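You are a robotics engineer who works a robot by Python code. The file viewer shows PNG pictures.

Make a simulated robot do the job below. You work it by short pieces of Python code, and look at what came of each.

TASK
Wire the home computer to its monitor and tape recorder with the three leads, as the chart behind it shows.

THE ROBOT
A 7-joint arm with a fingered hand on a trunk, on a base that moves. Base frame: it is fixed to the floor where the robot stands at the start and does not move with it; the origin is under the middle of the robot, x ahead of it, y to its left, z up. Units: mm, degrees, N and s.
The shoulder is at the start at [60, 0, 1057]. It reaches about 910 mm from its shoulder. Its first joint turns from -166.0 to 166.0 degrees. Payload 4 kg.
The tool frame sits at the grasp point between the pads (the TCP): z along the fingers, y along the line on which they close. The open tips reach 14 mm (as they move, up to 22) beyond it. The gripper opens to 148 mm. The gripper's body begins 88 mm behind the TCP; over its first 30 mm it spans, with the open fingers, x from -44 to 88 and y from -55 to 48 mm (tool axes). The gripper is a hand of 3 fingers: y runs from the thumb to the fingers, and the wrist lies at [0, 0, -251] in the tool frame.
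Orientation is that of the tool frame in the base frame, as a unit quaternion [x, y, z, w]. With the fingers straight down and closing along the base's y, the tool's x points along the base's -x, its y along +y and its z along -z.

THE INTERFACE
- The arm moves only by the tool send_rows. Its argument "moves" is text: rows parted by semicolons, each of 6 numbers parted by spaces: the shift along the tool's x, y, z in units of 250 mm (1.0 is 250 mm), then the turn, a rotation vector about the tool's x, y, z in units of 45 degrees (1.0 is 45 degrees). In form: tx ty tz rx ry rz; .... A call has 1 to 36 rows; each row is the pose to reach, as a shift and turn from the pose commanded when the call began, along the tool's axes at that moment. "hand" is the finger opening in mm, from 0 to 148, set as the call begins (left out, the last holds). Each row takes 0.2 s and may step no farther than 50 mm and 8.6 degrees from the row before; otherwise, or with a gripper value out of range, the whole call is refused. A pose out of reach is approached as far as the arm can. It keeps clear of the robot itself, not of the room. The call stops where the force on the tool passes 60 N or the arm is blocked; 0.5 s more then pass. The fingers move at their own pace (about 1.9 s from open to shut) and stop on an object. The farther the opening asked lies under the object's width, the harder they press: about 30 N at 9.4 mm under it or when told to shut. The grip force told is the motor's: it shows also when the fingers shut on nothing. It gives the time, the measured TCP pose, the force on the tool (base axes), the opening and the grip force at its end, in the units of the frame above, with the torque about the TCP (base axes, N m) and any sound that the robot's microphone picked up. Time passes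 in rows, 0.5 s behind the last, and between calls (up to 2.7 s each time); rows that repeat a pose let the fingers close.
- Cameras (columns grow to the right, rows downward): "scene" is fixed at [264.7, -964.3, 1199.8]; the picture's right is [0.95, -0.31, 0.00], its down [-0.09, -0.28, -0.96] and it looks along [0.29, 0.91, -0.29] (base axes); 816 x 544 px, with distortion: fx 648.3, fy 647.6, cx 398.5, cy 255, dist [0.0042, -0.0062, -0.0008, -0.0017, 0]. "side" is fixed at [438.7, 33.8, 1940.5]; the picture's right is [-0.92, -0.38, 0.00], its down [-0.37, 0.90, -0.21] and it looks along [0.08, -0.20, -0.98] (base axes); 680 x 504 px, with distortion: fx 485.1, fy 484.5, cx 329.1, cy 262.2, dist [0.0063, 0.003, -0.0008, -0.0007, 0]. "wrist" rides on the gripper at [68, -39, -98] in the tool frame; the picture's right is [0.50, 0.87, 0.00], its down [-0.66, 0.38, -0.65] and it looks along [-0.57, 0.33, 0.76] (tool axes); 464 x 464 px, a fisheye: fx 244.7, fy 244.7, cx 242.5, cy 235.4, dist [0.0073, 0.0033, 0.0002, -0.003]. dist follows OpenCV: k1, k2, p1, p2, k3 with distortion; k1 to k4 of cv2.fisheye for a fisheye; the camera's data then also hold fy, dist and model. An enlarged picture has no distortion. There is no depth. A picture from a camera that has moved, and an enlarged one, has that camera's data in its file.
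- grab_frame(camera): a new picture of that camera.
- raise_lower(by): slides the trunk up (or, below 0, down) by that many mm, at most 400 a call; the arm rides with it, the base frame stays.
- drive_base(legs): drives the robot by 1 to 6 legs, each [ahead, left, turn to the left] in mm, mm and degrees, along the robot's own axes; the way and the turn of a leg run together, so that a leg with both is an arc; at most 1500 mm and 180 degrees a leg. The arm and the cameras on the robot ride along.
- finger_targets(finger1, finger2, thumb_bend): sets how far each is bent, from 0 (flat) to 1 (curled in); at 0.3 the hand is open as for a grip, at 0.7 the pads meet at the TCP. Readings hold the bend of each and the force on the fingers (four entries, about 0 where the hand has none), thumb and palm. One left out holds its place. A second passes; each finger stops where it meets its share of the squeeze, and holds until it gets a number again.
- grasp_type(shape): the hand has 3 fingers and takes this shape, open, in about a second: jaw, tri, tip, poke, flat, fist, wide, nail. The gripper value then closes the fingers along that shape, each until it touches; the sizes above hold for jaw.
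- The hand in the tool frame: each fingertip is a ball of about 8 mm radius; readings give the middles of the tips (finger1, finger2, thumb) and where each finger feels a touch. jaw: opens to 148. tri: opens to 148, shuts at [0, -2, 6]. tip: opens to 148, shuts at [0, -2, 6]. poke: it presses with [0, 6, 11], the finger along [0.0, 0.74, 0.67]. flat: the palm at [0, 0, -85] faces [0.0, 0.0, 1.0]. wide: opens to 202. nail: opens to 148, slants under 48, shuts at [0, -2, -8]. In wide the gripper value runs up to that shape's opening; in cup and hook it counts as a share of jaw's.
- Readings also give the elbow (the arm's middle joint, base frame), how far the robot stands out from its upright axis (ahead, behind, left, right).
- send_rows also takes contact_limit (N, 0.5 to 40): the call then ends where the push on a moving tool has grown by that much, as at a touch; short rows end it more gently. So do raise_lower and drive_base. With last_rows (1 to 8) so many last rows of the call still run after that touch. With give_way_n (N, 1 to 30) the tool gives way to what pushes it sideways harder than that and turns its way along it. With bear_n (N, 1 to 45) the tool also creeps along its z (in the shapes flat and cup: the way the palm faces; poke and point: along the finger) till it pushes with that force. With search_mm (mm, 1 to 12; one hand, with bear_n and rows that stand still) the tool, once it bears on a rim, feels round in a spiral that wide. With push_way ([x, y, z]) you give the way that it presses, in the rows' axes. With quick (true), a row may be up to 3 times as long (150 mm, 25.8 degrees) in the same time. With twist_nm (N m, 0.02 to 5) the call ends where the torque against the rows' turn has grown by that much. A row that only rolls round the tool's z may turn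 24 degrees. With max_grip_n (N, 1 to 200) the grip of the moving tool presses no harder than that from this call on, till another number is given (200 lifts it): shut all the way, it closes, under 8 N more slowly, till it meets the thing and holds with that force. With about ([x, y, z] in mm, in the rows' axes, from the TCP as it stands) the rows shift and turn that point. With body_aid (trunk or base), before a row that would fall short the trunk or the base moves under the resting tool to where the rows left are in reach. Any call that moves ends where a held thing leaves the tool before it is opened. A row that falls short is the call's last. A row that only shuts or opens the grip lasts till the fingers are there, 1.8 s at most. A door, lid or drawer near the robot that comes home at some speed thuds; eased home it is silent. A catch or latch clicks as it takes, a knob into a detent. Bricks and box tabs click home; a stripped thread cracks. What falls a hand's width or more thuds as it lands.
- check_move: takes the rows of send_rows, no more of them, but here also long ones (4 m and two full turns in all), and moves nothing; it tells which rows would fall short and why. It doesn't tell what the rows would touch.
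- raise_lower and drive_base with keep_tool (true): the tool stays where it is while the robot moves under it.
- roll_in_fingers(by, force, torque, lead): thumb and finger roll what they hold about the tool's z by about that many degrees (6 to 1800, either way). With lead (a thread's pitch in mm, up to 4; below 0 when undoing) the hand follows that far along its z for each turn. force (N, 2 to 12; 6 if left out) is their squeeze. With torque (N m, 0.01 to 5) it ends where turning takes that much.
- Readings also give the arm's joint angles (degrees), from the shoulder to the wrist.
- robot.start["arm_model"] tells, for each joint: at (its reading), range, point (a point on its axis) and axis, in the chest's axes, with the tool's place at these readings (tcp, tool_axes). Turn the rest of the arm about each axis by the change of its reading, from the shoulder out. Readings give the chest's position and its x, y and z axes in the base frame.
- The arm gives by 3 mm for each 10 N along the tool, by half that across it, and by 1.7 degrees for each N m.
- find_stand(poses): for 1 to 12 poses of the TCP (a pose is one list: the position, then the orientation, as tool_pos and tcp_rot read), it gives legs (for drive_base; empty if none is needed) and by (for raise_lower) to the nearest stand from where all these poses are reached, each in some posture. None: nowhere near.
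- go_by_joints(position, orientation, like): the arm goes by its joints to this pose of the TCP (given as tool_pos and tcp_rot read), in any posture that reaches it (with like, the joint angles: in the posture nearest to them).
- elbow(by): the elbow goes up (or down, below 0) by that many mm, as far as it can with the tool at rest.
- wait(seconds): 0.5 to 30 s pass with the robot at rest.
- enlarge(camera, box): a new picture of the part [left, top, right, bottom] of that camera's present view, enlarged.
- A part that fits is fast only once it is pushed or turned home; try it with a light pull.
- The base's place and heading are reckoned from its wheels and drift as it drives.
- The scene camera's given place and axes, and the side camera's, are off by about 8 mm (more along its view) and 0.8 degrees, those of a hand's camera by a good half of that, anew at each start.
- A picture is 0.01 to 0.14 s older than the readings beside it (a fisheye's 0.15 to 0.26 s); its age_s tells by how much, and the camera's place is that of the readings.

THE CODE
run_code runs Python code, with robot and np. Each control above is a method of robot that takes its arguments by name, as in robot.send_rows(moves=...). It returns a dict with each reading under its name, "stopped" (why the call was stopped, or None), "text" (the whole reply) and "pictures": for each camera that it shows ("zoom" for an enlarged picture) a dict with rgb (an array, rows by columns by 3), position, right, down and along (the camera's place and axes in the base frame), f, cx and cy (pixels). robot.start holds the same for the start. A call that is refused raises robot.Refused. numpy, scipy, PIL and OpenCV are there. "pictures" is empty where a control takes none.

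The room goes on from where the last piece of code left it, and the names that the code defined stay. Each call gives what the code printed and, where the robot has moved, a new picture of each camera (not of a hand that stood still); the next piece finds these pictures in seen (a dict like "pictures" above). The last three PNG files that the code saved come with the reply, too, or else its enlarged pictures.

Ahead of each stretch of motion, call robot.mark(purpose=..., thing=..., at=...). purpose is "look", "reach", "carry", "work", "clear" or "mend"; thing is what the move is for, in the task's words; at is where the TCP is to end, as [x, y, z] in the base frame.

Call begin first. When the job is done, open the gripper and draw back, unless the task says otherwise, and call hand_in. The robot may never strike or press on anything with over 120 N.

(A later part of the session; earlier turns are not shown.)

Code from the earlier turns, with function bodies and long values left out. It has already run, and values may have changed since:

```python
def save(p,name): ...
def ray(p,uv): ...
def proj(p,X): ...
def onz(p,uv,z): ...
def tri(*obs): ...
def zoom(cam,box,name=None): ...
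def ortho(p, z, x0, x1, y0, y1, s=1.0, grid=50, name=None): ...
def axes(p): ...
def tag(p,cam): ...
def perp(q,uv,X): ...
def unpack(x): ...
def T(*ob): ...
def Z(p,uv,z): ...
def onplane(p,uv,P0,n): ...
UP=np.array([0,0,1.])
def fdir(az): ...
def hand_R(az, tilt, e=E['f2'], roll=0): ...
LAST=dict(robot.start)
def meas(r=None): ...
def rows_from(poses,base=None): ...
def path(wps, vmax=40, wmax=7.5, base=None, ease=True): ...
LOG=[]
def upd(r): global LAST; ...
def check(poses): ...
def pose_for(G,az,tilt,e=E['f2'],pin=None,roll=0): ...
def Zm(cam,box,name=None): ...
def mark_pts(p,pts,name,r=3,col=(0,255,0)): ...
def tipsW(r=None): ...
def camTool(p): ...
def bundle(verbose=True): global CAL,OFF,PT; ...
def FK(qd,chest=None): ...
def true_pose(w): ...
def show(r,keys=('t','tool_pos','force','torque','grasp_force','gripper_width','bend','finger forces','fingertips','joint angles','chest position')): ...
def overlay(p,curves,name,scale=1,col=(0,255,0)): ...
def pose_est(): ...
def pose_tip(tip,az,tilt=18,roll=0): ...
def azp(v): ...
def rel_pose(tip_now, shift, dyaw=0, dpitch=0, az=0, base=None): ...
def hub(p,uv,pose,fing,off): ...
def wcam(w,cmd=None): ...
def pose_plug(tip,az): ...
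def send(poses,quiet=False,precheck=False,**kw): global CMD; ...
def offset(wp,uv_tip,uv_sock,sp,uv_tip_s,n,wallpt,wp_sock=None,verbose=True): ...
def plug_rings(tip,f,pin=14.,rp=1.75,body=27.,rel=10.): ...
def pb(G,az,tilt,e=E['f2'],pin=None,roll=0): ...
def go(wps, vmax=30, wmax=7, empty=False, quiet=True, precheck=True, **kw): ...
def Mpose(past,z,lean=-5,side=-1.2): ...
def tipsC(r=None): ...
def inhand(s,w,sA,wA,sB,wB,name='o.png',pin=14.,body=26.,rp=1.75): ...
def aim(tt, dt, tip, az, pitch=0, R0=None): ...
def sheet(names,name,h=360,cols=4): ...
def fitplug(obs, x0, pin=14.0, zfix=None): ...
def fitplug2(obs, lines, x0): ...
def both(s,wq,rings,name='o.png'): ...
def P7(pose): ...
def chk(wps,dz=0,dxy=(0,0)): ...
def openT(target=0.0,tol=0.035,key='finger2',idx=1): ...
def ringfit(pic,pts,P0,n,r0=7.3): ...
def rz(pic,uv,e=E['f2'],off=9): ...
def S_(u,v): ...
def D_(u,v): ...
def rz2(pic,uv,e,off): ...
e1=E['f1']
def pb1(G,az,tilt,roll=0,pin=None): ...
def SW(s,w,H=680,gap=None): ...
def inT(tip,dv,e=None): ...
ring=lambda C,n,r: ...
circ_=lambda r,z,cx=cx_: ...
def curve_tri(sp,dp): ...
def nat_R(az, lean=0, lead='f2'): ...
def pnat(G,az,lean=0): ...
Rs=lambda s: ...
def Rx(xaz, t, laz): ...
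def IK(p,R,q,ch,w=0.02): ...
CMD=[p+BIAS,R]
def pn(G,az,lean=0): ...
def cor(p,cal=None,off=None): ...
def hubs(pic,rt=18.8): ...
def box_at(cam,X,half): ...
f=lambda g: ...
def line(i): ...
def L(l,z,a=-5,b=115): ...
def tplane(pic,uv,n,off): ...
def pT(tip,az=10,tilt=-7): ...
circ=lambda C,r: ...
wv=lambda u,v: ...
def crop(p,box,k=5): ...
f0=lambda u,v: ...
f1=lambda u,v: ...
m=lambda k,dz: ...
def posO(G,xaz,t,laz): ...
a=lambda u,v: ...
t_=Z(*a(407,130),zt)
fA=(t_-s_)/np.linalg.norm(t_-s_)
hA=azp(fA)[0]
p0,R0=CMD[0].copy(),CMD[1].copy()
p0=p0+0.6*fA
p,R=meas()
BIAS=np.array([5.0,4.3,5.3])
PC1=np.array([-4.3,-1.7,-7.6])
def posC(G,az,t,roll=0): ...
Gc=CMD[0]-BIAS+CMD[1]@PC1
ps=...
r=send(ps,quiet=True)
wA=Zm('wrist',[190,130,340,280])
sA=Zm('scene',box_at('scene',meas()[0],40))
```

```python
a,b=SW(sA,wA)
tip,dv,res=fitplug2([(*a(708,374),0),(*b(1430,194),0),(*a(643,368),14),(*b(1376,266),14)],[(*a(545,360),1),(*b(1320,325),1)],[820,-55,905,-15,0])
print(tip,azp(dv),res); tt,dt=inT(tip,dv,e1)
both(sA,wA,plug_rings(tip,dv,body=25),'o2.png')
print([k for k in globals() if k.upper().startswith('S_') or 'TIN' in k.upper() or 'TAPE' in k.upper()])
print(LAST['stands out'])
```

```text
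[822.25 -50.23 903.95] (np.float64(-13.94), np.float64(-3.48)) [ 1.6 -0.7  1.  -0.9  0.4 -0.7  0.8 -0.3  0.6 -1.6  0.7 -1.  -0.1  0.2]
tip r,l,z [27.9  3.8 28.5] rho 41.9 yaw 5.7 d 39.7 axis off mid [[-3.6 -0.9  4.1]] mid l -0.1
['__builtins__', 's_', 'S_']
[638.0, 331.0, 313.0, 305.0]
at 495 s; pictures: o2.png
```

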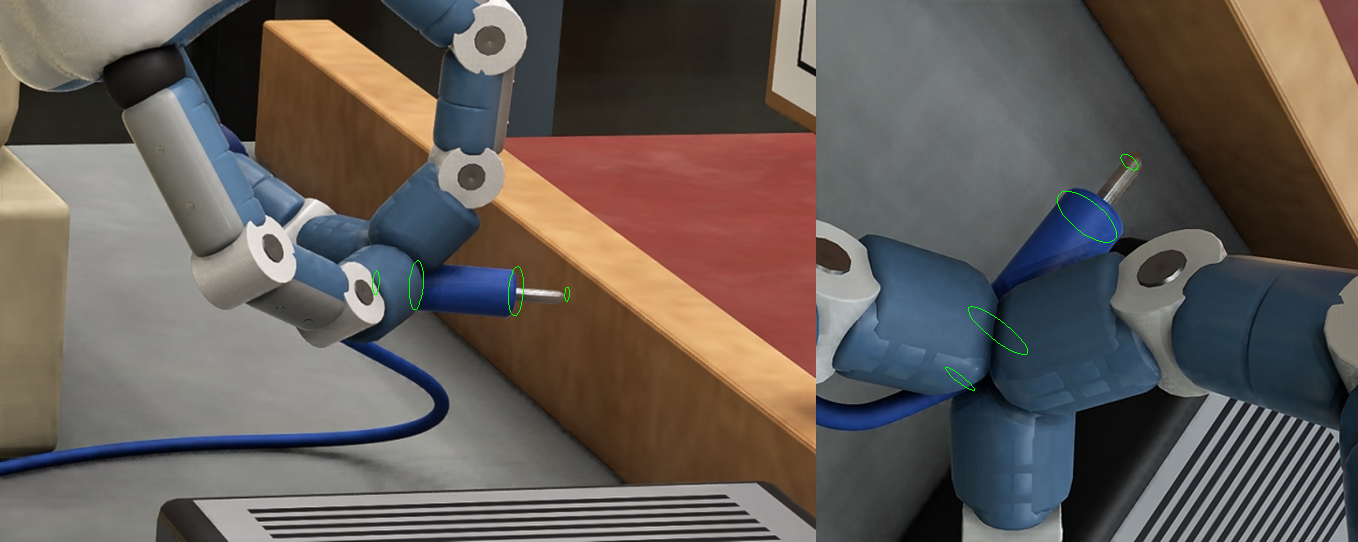

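```python
U=aim(tt,dt,[812,-82,952],-11.2,0)
robot.mark(purpose='carry',thing='blue lead plug to computer TAPE IN',at=list(map(float,U[0]-BIAS+np.array([-355,0,0]))))
r=go([U],vmax=16,wmax=4); line(len(LOG)-1)
ff=r['finger forces']
if ff[1]>3 and ff[4]>3:
    r=upd(robot.drive_base(legs=[[-355,0,0]])); show(r); print(r['robot x, y, heading'])
    p,R=meas(); CMD=[p+BIAS,R]
wA=Zm('wrist',[190,130,340,280]); sA=Zm('scene',box_at('scene',meas()[0],40)); sheet(['sA','wA'],'o.png',h=680)
```

```text
292 496.7 p [773.5 -72.9 958.1] az -130.1 tilt -19.2 F [-0.2, -0.8, 0.4] b [0.76, 0.73, 0.62] ff [3.0, 4.8, 0.0, 0.1, 4.4, 0.1] tips [[771.5, -72.4, 969.9], [762.8, -79.8, 961.1], [767.4, -61.2, 960.9]] nail  
t 499.2 | tool_pos [417.0, -71.5, 958.0] | force [-0.2, -1.0, 0.2] | torque [-0.02, -0.04, 0.0] | grasp_force 5.3 | gripper_width 4.2 | bend [0.76, 0.73, 0.62] | finger forces [3.0, 4.8, 0.0, 0.0, 4.1, 0.0] | fingertips [[5.4, 3.3, -10.2], [-8.5, 6.3, -7.7], [0.4, -10.7, -8.2]] | joint angles [-25.5, 35.7, -29.6, 123.7, -4.3, -15.3, 88.9] | chest position [-181.5, -34.6, 1156.4]
    touch: [[0.2, 0.2, -6.4], [-5.4, 1.0, -2.4], [-2.1, -5.1, -3.0]]
[-183.5, -34.4, 1.0]
at 499 s; pictures: scene, wrist, side, o.png
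```

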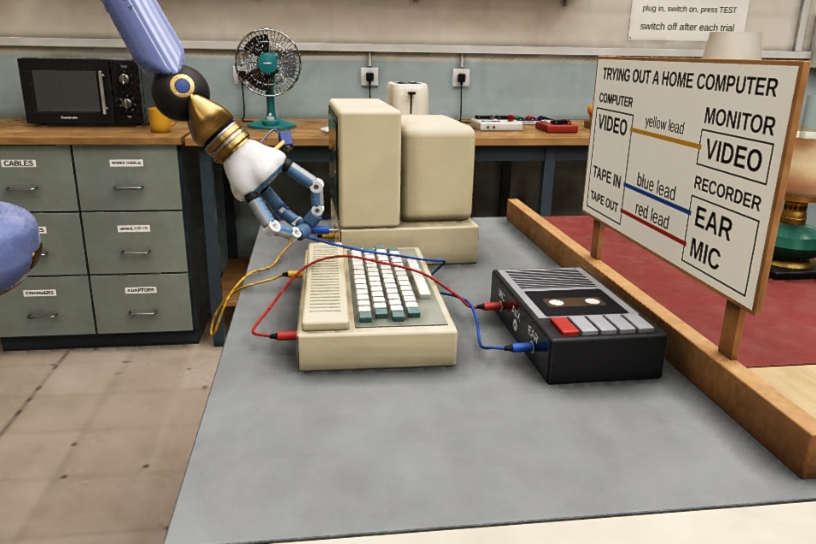

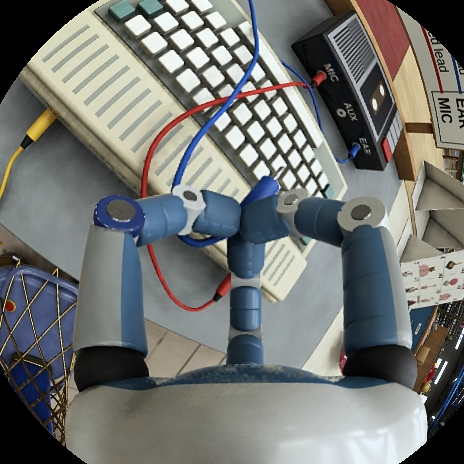

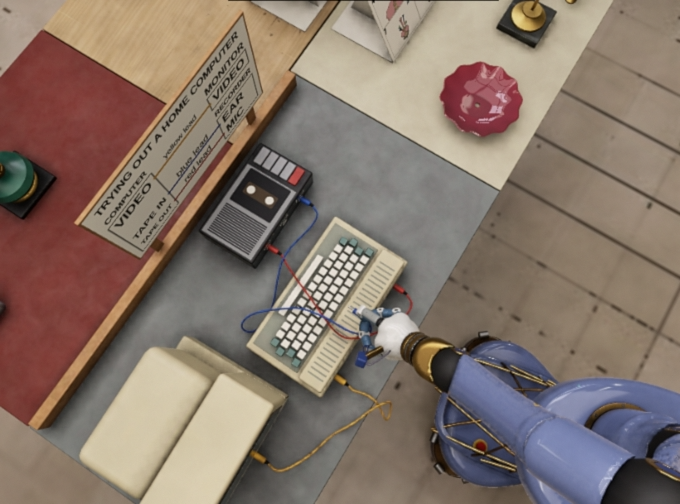

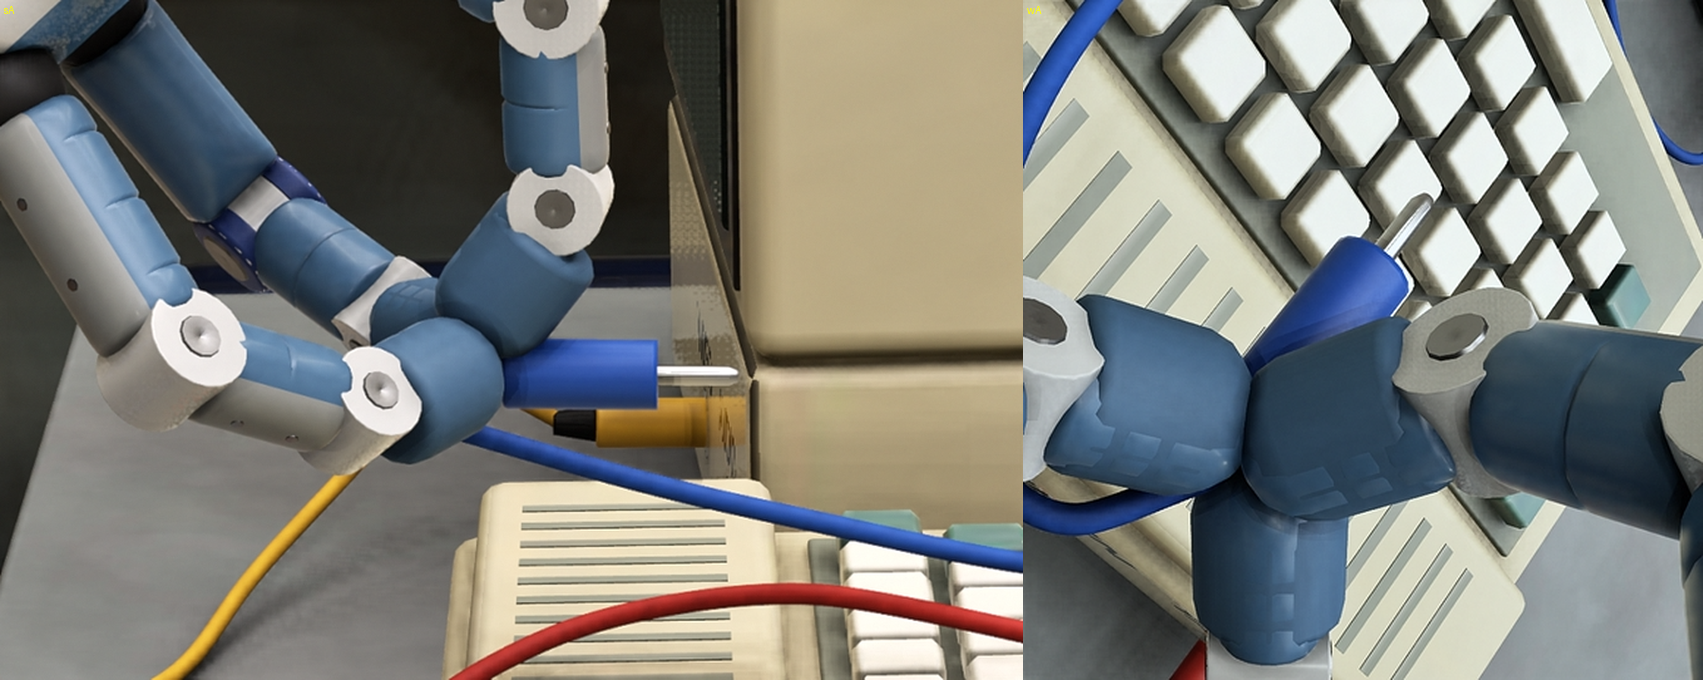

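```python
dA=Zm('side',[330,280,420,360]); sB=Zm('scene',[235,235,355,355]); wB=Zm('wrist',[120,170,300,350])
p,R=meas(); print('tip',p+R@tt,azp(R@dt))
sheet(['dA','sB','wB'],'o.png',h=620,cols=2)
```

```text
tip [456.28 -79.1  955.57] (np.float64(-10.74), np.float64(0.29))
at 499 s; pictures: o.png
```

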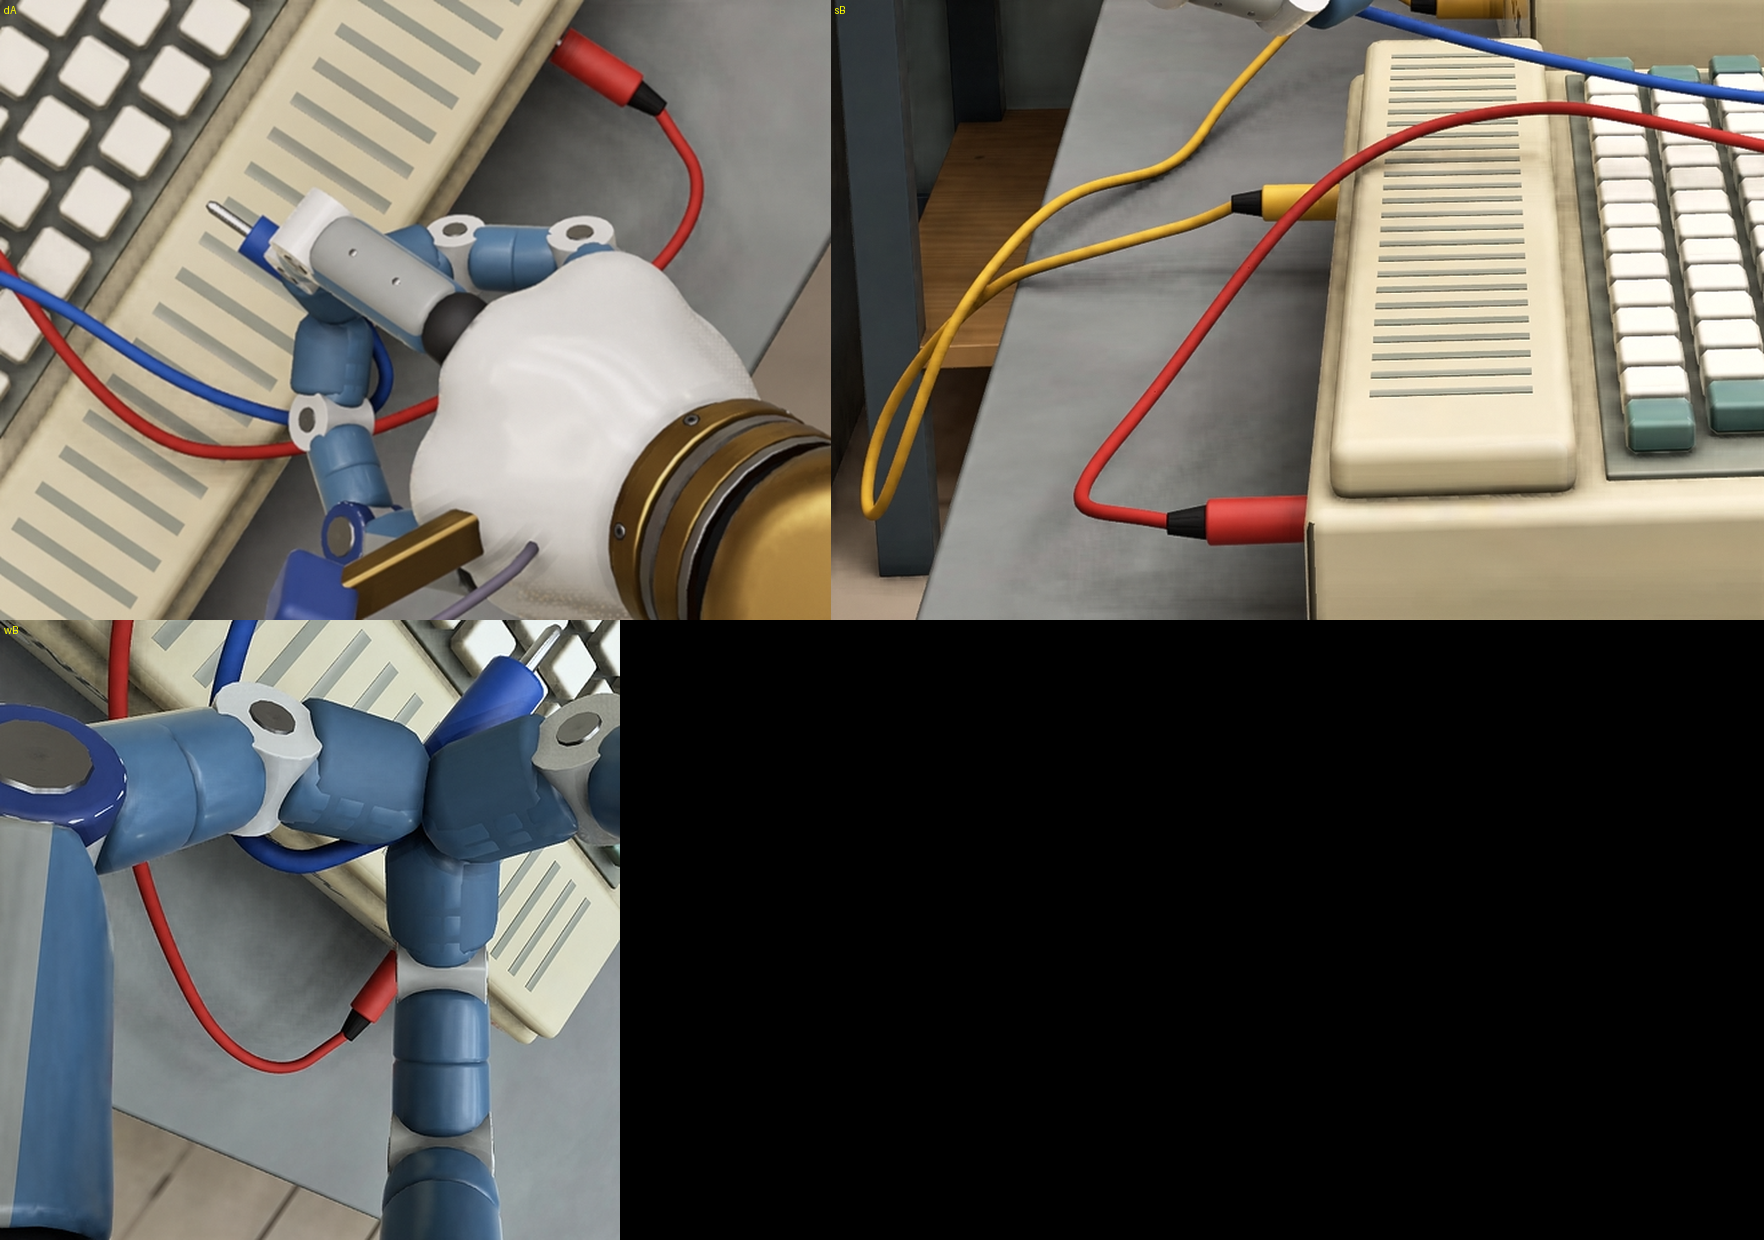

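```python
def mp(pic,H,ox=0,oy=0):
    k=pic['rgb'].shape[0]/H; return lambda u,v:(pic,((u-ox+.5)*k-.5,(v-oy+.5)*k-.5))
FIX=np.zeros(3)
X,e=T(mp(sA,680)(738,376),mp(dA,620)(208,204)); Xf,e2=T(mp(sA,680)(657,375),mp(dA,620)(249,232)); print(X,e,Xf,e2,azp(X-Xf))
p,R=meas(); FIX=p+R@tt-X; print('FIX',FIX)
sb=mp(sB,620,831); da=mp(dA,620); wb=mp(wB,620,0,620)
print('red relief end',T(sb(1168,523),da(663,107)),T(sb(1168,523),wb(349,1037)))
print('red shoulder',T(sb(1207,522),da(637,91)))
def curve3(c1,c2):
    # for each point of c1 find the best match along the polyline c2
    out=[]
    pic2=c2[0][0]; U=np.array([u for _,u in c2]); ts=np.linspace(0,len(U)-1,400); UU=np.stack([np.interp(ts,np.arange(len(U)),U[:,i]) for i in range(2)],1)
    for ob in c1:
        best=min((np.max(tri((cor(ob[0]),ob[1]),(cor(pic2),uv))[1]),i) for i,uv in enumerate(UU))
        X,_=tri((cor(ob[0]),ob[1]),(cor(pic2),UU[best[1]])); out.append(np.append(X,best[0]))
    return np.round(np.array(out),1)
cS=[sb(*uv) for uv in [(1168,523),(1120,517),(1088,508),(1080,490),(1100,452),(1150,395),(1200,333),(1250,265),(1300,207),(1350,163),(1420,127),(1490,111),(1560,107),(1650,118),(1760,145)]]
print(curve3([da(*uv) for uv in [(690,160),(696,200),(665,260),(430,406),(380,425),(290,448),(220,453),(150,432),(90,385),(40,322)]],cS))
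print(curve3([wb(*uv) for uv in [(310,1062),(270,1067),(225,1045),(190,1000),(160,930),(141,870),(118,710),(120,640)]],cS))
SI=np.array([393,-108,841.])+FIX; print(SI)
```

```text
[453.1 -89.5 953.3] [0. 0.] [440.1 -86.6 953.5] [0.2 0.2] (np.float64(-12.58), np.float64(-0.86))
FIX [ 3.18 10.4   2.27]
red relief end (array([ 343.9, -171.2,  844.7]), array([0.2, 0.2])) (array([ 343.3, -173. ,  845.6]), array([0.2, 0.2]))
red shoulder (array([ 353.1, -172.9,  844.6]), array([0.2, 0.2]))
[[ 331.1 -159.7  843.3    0. ]
 [ 325.3 -149.3  842.9    0. ]
 [ 326.8 -130.6  834.3    0. ]
 [ 377.6  -60.9  866.2    0.1]
 [ 389.3  -49.7  874.1    0. ]
 [ 410.9  -33.1  886.3    0.1]
 [ 428.7  -24.1  891.7    0.1]
 [ 448.6  -21.7  896.4    0.1]
 [ 468.9  -27.2  899.5    0. ]
 [ 488.4  -38.1  900.4    0.1]]
[[ 330.  -162.9  845.1    0. ]
 [ 324.7 -147.6  846.6    0. ]
 [ 325.1 -132.3  838.9    0.2]
 [ 331.8 -119.2  826.     0. ]
 [ 355.2  -86.1  851.9    0. ]
 [ 369.8  -69.3  860.7    0.1]
 [ 403.   -38.7  882.2    0.1]
 [ 415.9  -30.5  888.6    0.1]]
[396.18 -97.6  843.27]
at 499 s; pictures: none, as the robot has not moved
```

```python
azC=-10.7; nC=fdir(azC); lC=np.cross(UP,nC); C3=np.array([nC,lC,UP])
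wps=[aim(tt,dt,SI+8*nC+6*lC+92*UP,azC,0),aim(tt,dt,SI-17*nC+2*lC+58*UP,azC,0),aim(tt,dt,SI-17*nC+22*UP,azC,0)]
robot.mark(purpose='carry',thing='blue lead plug to computer TAPE IN',at=list(map(float,wps[-1][0]-BIAS)))
r=go(wps,vmax=17,wmax=4); line(len(LOG)-1); show(r); print(CMD[0]-meas()[0])
sA=Zm('scene',box_at('scene',SI-20*nC+10*UP,40)); wA=Zm('wrist',[180,100,340,260]); sheet(['sA','wA'],'o.png',h=680)
```

```text
294 502.3 p [338.1 -87.7 868.2] az -129.7 tilt -19.8 F [1.2, -0.6, 0.3] b [0.76, 0.73, 0.62] ff [3.2, 4.7, 0.0, 0.1, 4.1, 0.0] tips [[336.1, -87.3, 880.0], [327.4, -94.7, 871.1], [331.9, -76.0, 871.1]] nail  
t 502.3 | tool_pos [338.1, -87.7, 868.2] | force [1.2, -0.6, 0.3] | torque [0.03, 0.03, -0.04] | grasp_force 5.8 | gripper_width 4.2 | bend [0.76, 0.73, 0.62] | finger forces [3.2, 4.7, 0.0, 0.1, 4.1, 0.0] | fingertips [[5.4, 3.3, -10.2], [-8.5, 6.3, -7.7], [0.4, -10.7, -8.2]] | joint angles [-22.6, 47.1, -26.3, 135.9, -1.8, -38.3, 89.9] | chest position [-181.4, -34.5, 1156.7]
    touch: [[-0.4, -0.6, -5.4], [-5.9, 0.9, -2.5], [-1.7, -5.5, -3.1]]
[7.1  5.13 5.  ]
at 502 s; pictures: scene, wrist, side, o.png
```

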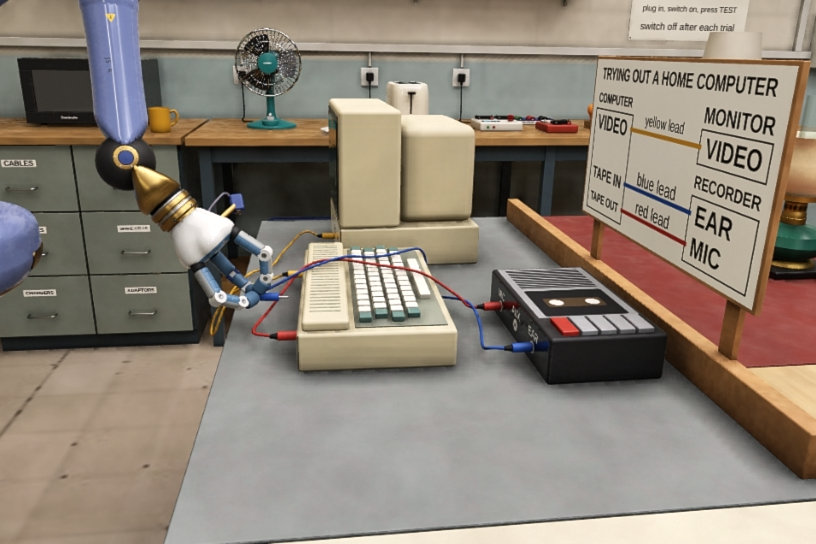

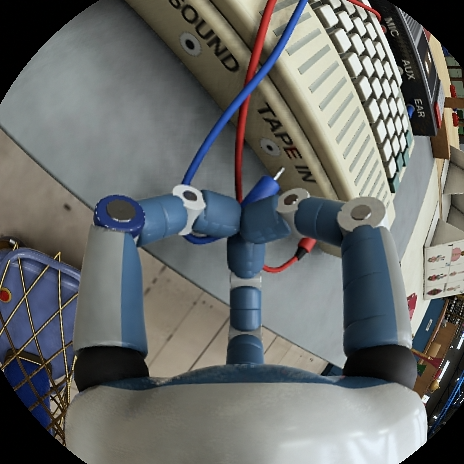

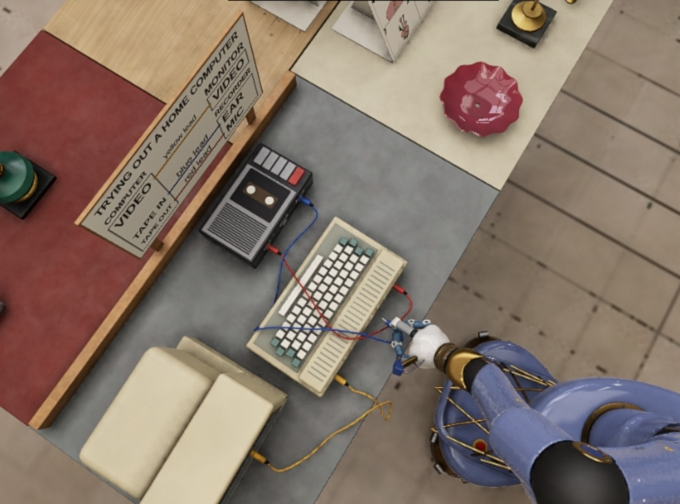

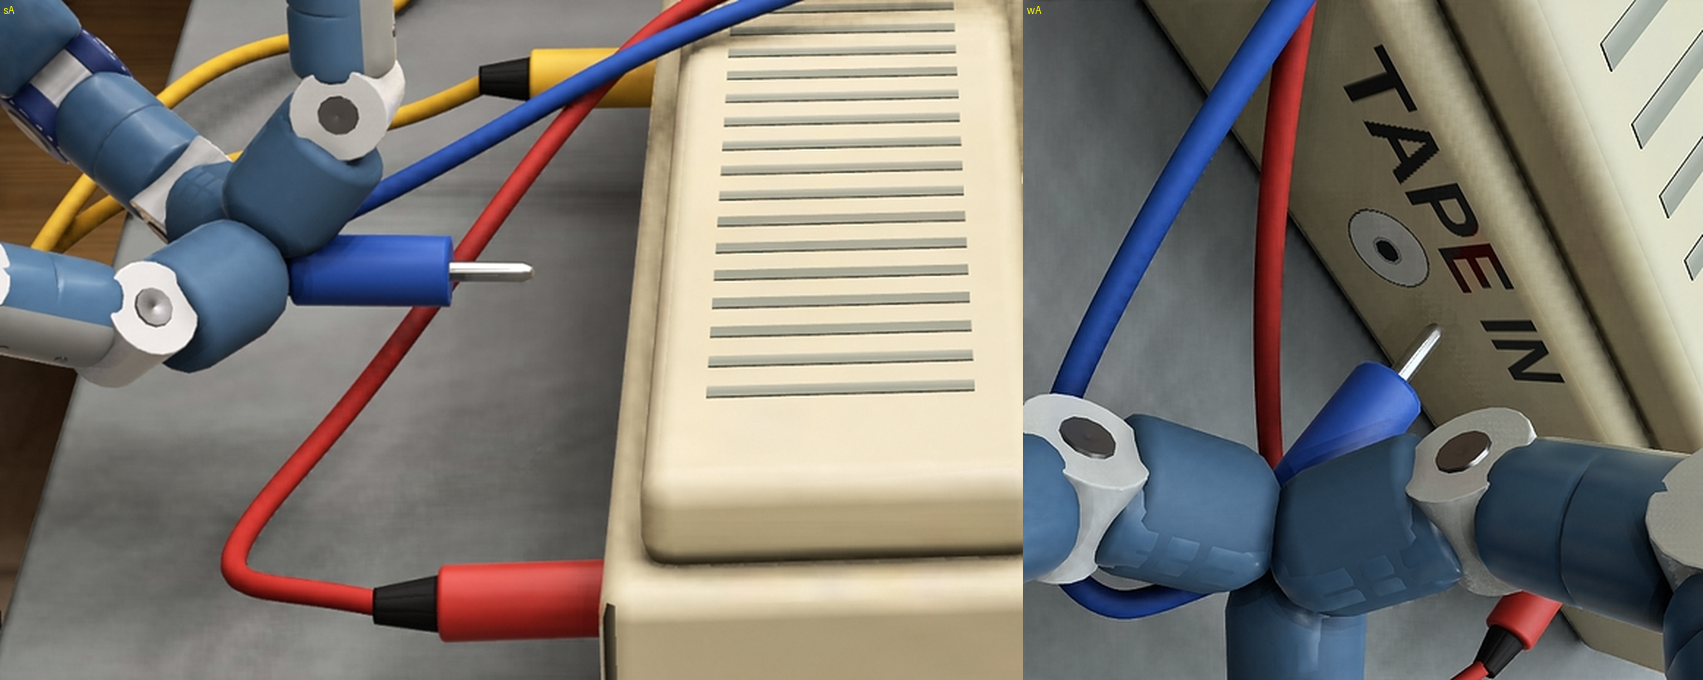

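```python
dA=Zm('side',[365,295,415,340]); wS=Zm('wrist',[245,125,305,195])
sheet(['dA','wS'],'o.png',h=680)
print(wS['rgb'].shape)
```

```text
(464, 464, 3)
at 502 s; pictures: o.png
```

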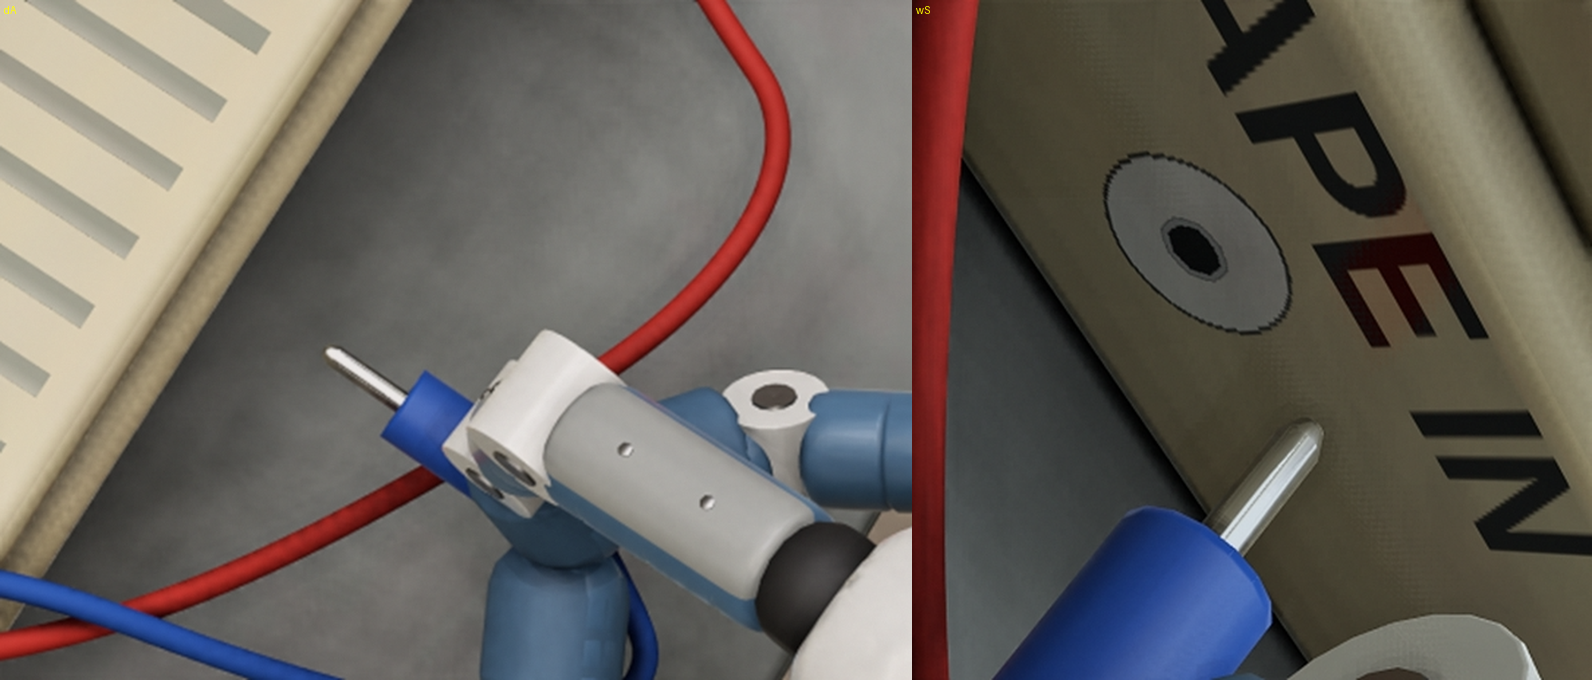

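```python
da=mp(dA,680); ws=mp(wS,680,912); sa=mp(sA,680)
p,R=meas()
X,e=T(sa(534,272),da(325,351)); Xf,e2=T(sa(452,270),da(404,404)); print(X,e,Xf,azp(X-Xf),'model tip',p+R@tt,azp(R@dt))
o,dd=ray(cor(wS),ws(1316,423)[1]); v=X-o; print('wrist ray miss',v-dd*(v@dd),'range',v@dd)
# put the fixed cameras on the wrist ray, at the in-hand range
rng=(p+R@tt-o)@dd; print(rng)
FIX=FIX-(v-dd*(v@dd)); X,e=T(sa(534,272),da(325,351)); Xf,_=T(sa(452,270),da(404,404)); print(FIX,X)
w1=Z(*da(410,2),872); w2=Z(*da(20,605),872); print('rear edge',w1,w2,'normal az',azp(w1-w2)[0]+90)
azW=azp(w1-w2)[0]+90; nC=fdir(azW); lC=np.cross(UP,nC); C3=np.array([nC,lC,UP])
zo=T(sa(440,603),mp(dA,680)(0,0)) if False else None
for z in (842,843,844,845): print(z,Z(*ws(1195,249),z))
S1=onplane(*ws(1195,249),w1,nC); print('on wall',S1)
print('wall foot',Z(*ws(963,157),822),Z(*ws(1200,500),822),(Z(*ws(963,157),822)-w1)@nC,azp(Z(*ws(1200,500),822)-Z(*ws(963,157),822))[0]+90)
print('out plug z',onplane(*sa(440,603),[353.1,-172.9,0],lC))
overlay(wS,ring(S1,nC,8.3)+ring(S1,nC,1.9)+plug_rings(X,fdir(azp(X-Xf)[0]),body=25)[:2],'o2.png',scale=1.5)
```

```text
[379.8 -93.8 866.4] [0.2 0.2] [366.5 -90.9 867. ] (np.float64(-12.3), np.float64(-2.52)) model tip [377.37 -95.25 865.43] (np.float64(-10.68), np.float64(-0.2))
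wrist ray miss [2.32 1.38 0.22] range 143.4636723295202
143.99442818825784
[0.85 9.02 2.05] [377.5 -95.2 866.2]
rear edge [ 384.4 -147.4  872. ] [405.6 -43.1 872. ] normal az -11.489999999999995
842 [393.6 -96.  842. ]
843 [393.  -95.3 843. ]
844 [392.4 -94.7 844. ]
845 [391.8 -94.1 845. ]
on wall [394.62 -97.13 840.25]
wall foot [395.6 -85.3 822. ] [ 388.9 -122.7  822. ] -1.3945813873185018 -10.159999999999997
out plug z [ 351.21 -172.52  843.69]
at 502 s; pictures: o2.png
```

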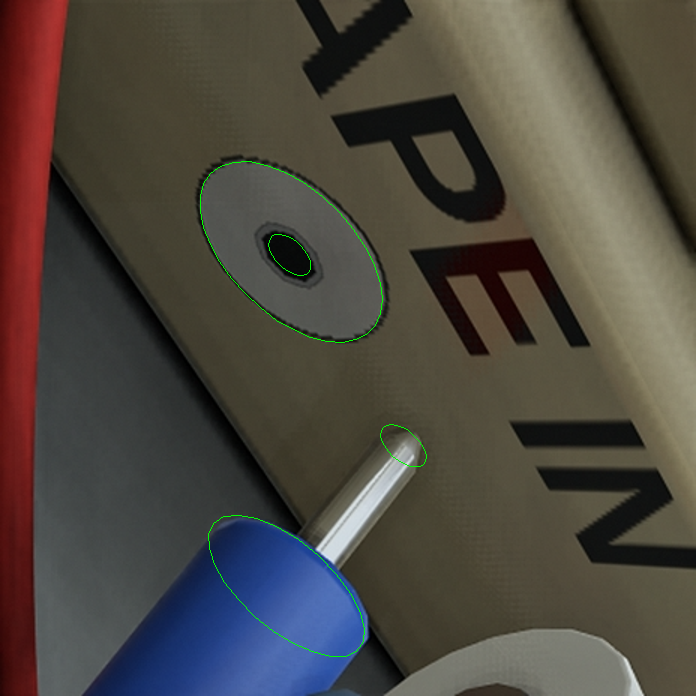

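```python
BIAS=CMD[0]-meas()[0]
azC=-10.3; nC=fdir(azC); lC=np.cross(UP,nC); C3=np.array([nC,lC,UP]); SI=np.array([392.8,-95.1,843.3])
dirv=lambda az,pt:np.cos(np.radians(pt))*fdir(az)+np.sin(np.radians(pt))*UP
tt,dt=inT(X,dirv(-10.9,-2.4),e1)
wps=[aim(tt,dt,SI-12*nC+8*UP,azC,-0.8),aim(tt,dt,SI-8.5*nC+1.2*UP,azC,0),aim(tt,dt,SI-5*nC,azC,0)]
robot.mark(purpose='carry',thing='blue lead plug to computer TAPE IN',at=list(map(float,wps[-1][0]-BIAS)))
r=send(path(wps,vmax=5,wmax=1.5),contact_limit=3,quiet=True); line(len(LOG)-1); show(r); print(CMD[0]-meas()[0])
sA=Zm('scene',box_at('scene',SI-15*nC,28)); wS=Zm('wrist',[245,135,315,205]); dA=Zm('side',[358,292,408,337]); sheet(['sA','wS','dA'],'o.png',h=600,cols=2)
```

```text
tip r,l,z [28.5  3.9 28. ] rho 44.1 yaw 5.4 d 40.0 axis off mid [[-1.9 -0.6  2.1]] mid l -0.1
295 504.3 p [348.5 -86.6 844.4] az -128.6 tilt -20.6 F [1.1, 0.0, 0.8] b [0.76, 0.73, 0.62] ff [3.4, 4.6, 0.0, 0.1, 4.0, 0.0] tips [[346.1, -86.2, 856.1], [337.8, -93.7, 847.0], [342.2, -75.0, 846.9]] nail  
t 504.3 | tool_pos [348.5, -86.6, 844.4] | force [1.1, 0.0, 0.8] | torque [-0.01, -0.05, 0.0] | grasp_force 5.5 | gripper_width 4.2 | bend [0.76, 0.73, 0.62] | finger forces [3.4, 4.6, 0.0, 0.1, 4.0, 0.0] | fingertips [[5.4, 3.3, -10.2], [-8.5, 6.3, -7.7], [0.4, -10.7, -8.2]] | joint angles [-22.2, 53.2, -24.9, 133.0, 0.9, -42.9, 89.9] | chest position [-181.4, -34.5, 1156.7]
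    touch: [[-0.1, 0.4, -6.4], [-5.6, 0.7, -2.9], [-2.4, -4.8, -2.5]]
[6.96 4.61 4.22]
at 504 s; pictures: scene, wrist, side, o.png
```

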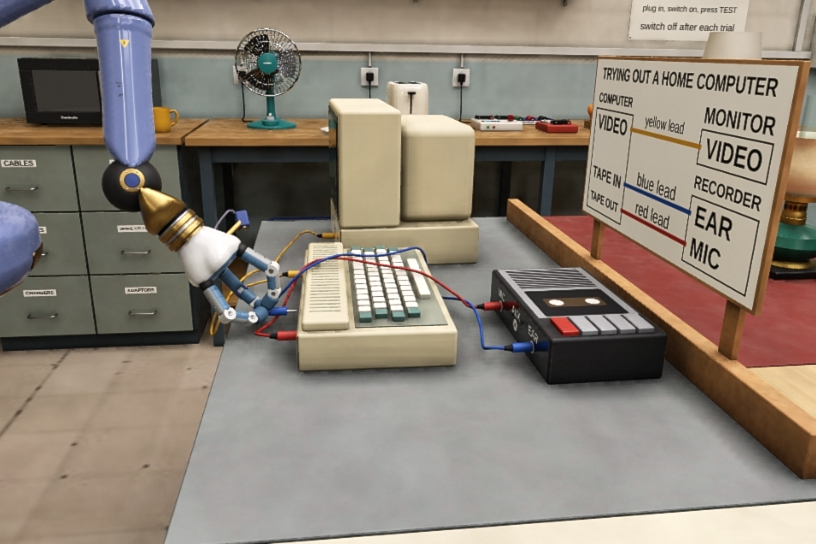

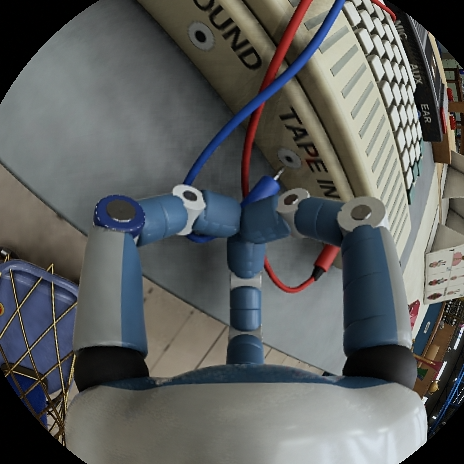

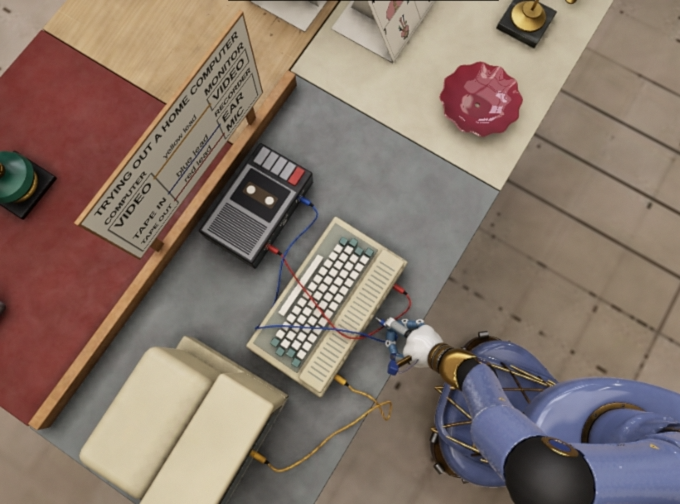

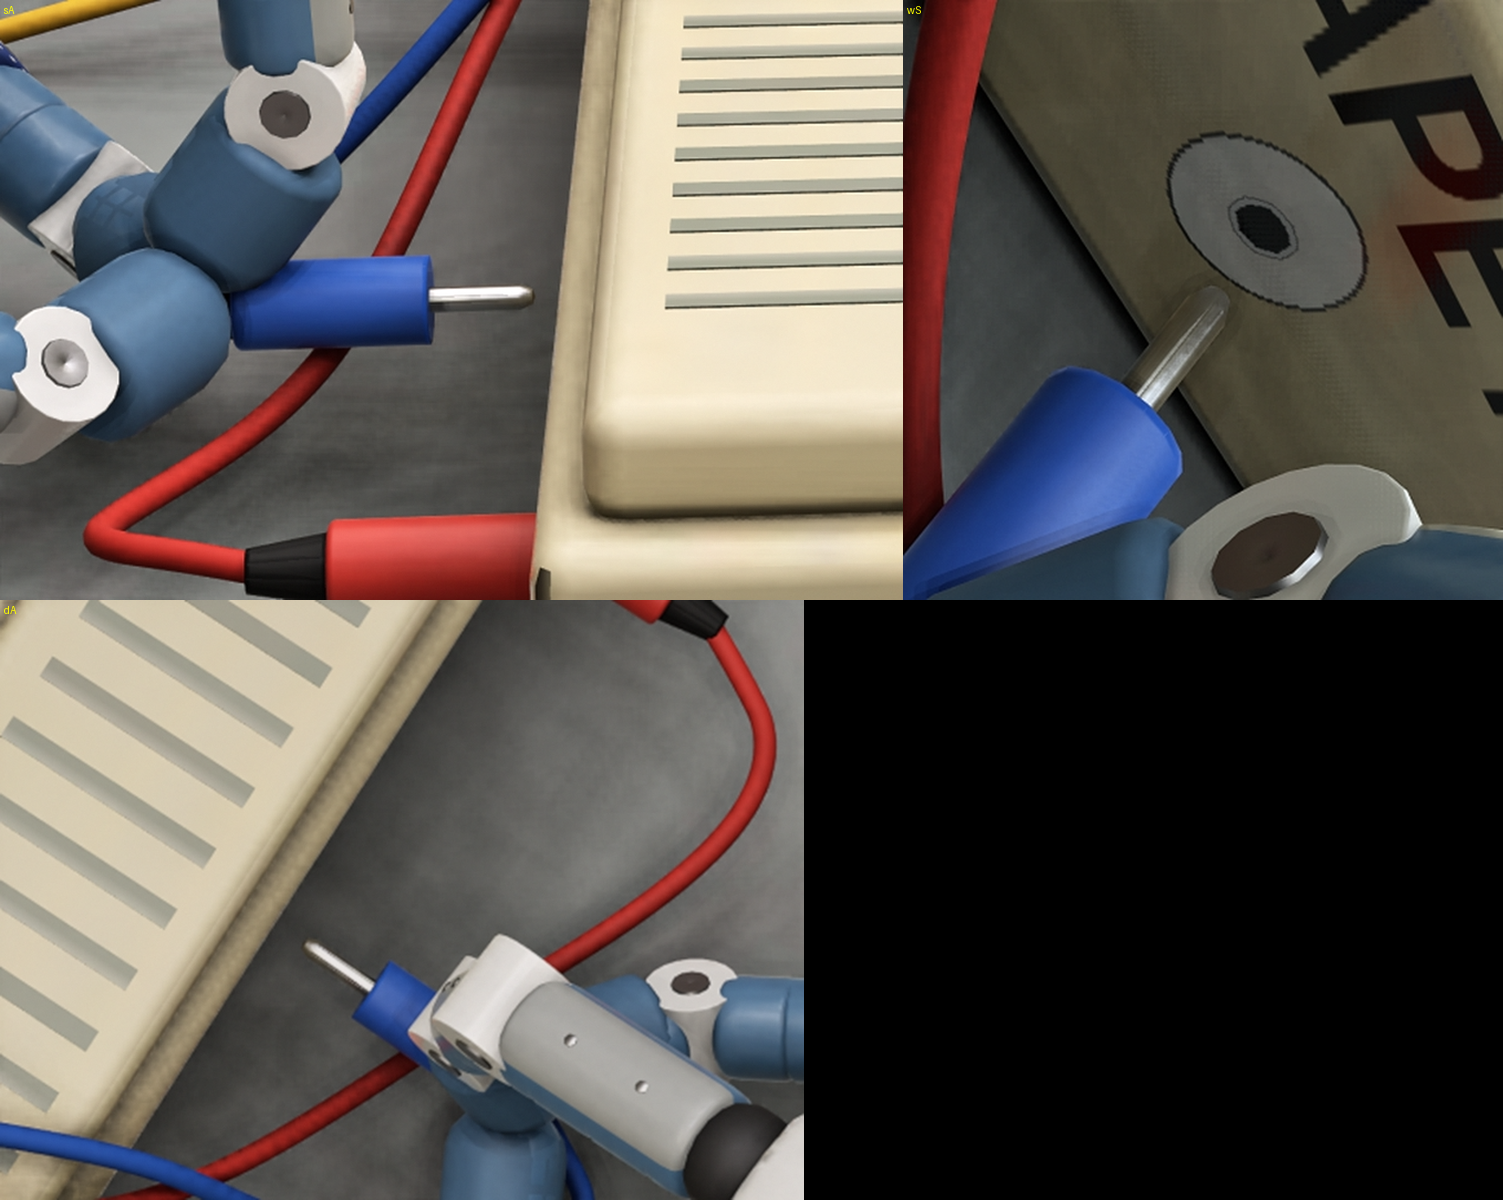

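```python
sa=mp(sA,600); ws=mp(wS,600,903); da=mp(dA,600,0,600)
X2,e=T(sa(535,296),da(305,944)); Xf2,e2=T(sa(433,299),da(371,990)); print(X2,e,Xf2,e2,azp(X2-Xf2),C3@(X2-SI))
sO=Zm('scene',[268,322,310,350]); dO=Zm('side',[385,275,420,305]); sheet(['sO','dO'],'o.png',h=540)
```

```text
[388.5 -94.2 843.7] [0.2 0.2] [375.3 -91.1 843.5] [0.2 0.2] (np.float64(-13.22), np.float64(0.85)) [-4.39  0.12  0.4 ]
at 504 s; pictures: o.png
```

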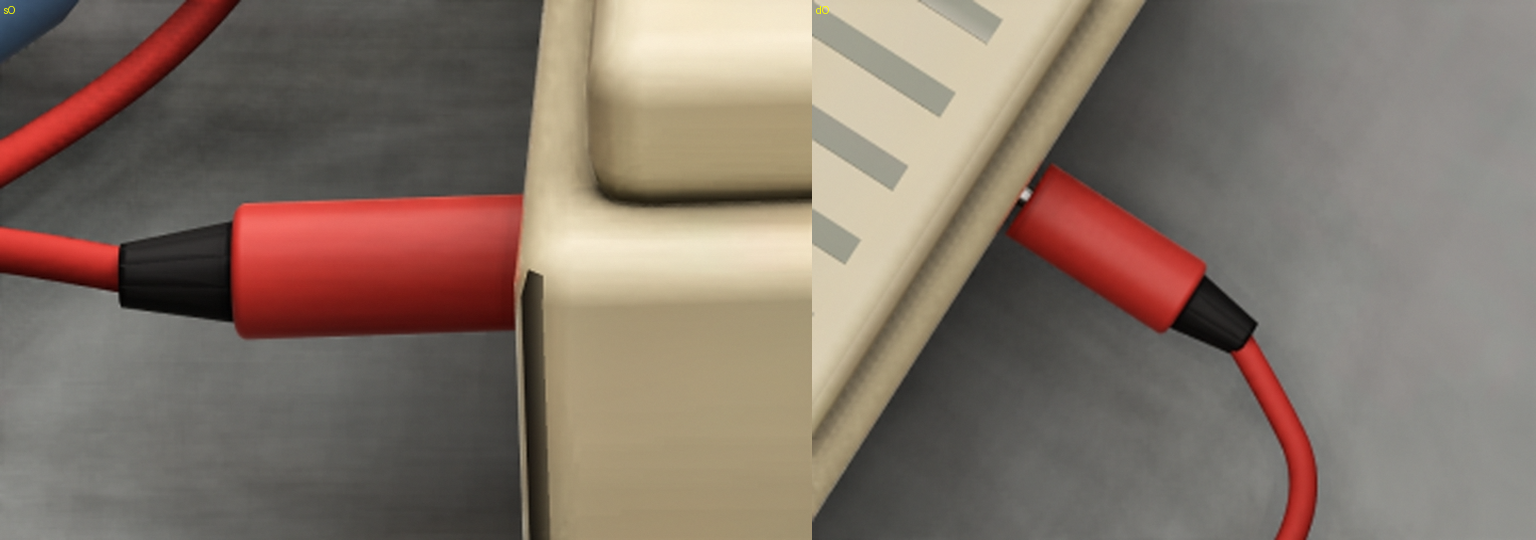

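```python
so=mp(sO,540); do=mp(dO,540,812)
shO,e=T(so(234,271),do(1184,298)); reO,e2=T(so(121,275),do(1247,338)); fO,e3=T(so(520,262),do(1031,199)); print(shO,e,reO,e2,fO,e3,azp(fO-shO),np.linalg.norm(fO-shO))
print('face to wall',(SI-fO)@fdir(-11.5))
z1=Zm('side',[324,364,359,394]); z2=Zm('side',[241,441,276,471]); z3=Zm('side',[257,235,292,265]); z4=Zm('side',[290,187,325,217])
sheet(['z1','z2','z3','z4'],'o.png',h=500,cols=2)
```

```text
[ 351.3 -173.8  844.1] [0.3 0.3] [ 341.5 -171.9  844.1] [0.1 0.1] [ 375.7 -178.8  844.3] [0.4 0.4] (np.float64(-11.58), np.float64(0.46)) 24.90783009416916
face to wall 0.06961633829680117
at 504 s; pictures: o.png
```

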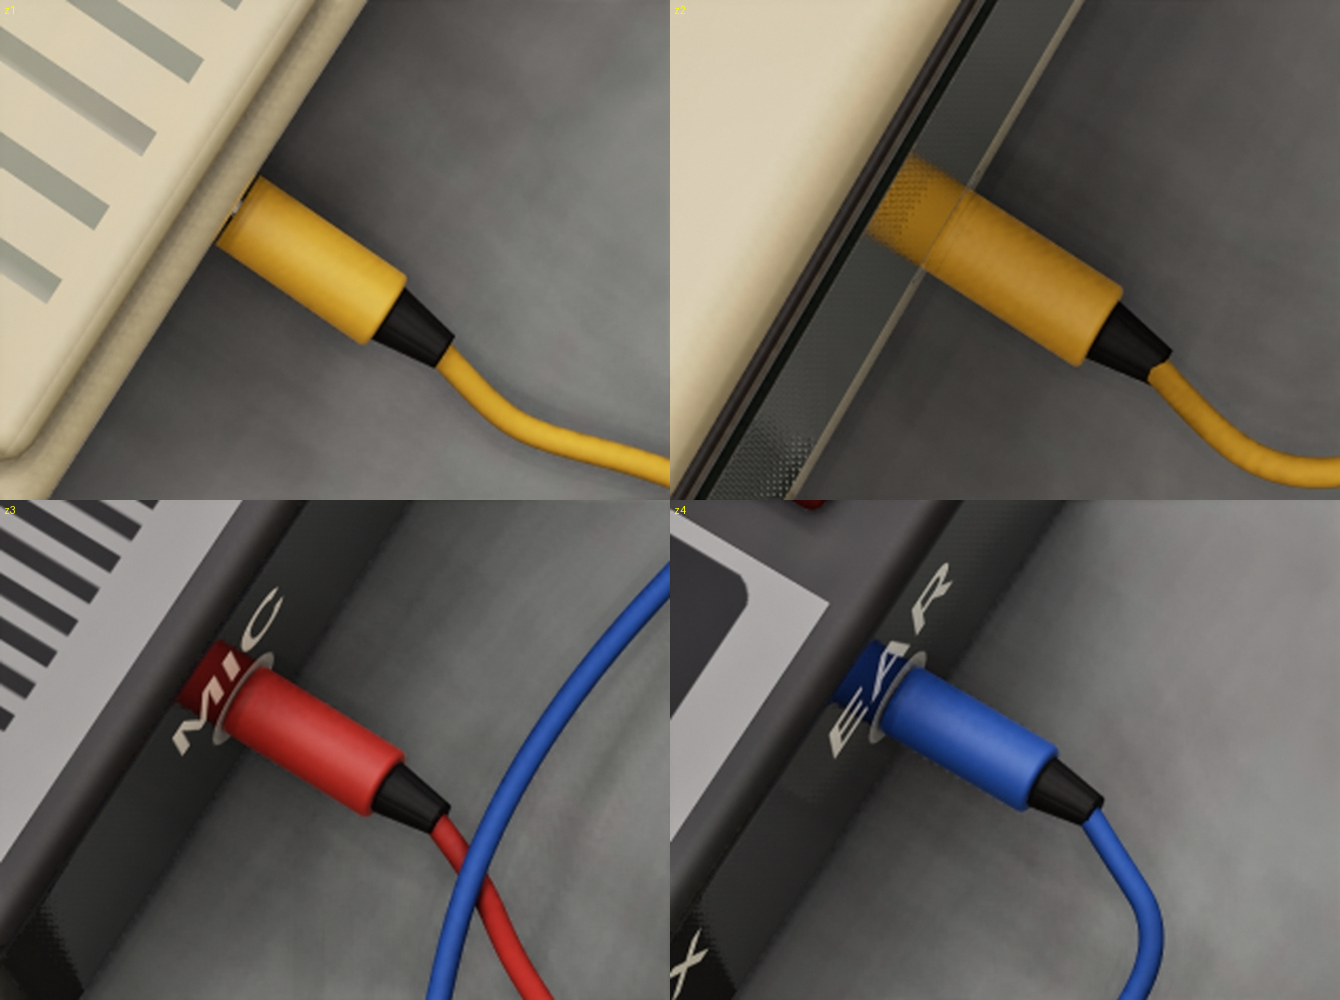

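```python
o,dd=ray(cor(wS),ws(1220,290)[1]); v=X2-o; miss=v-dd*(v@dd); print('miss',miss)
H=onplane(*ws(1263,227),[0,0,844.2-miss[2]],UP)+miss; d=C3@(H-X2); print('hole',H,'from tip',d)
p0,R0=CMD[0].copy(),CMD[1].copy(); cor_=d[1]*lC+d[2]*UP
print(np.round(cor_,2))
```

```text
miss [-0.62 -0.19 -0.23]
hole [394.22 -94.6  844.2 ] from tip [5.7  0.63 0.5 ]
[0.11 0.62 0.5 ]
at 504 s; pictures: none, as the robot has not moved
```

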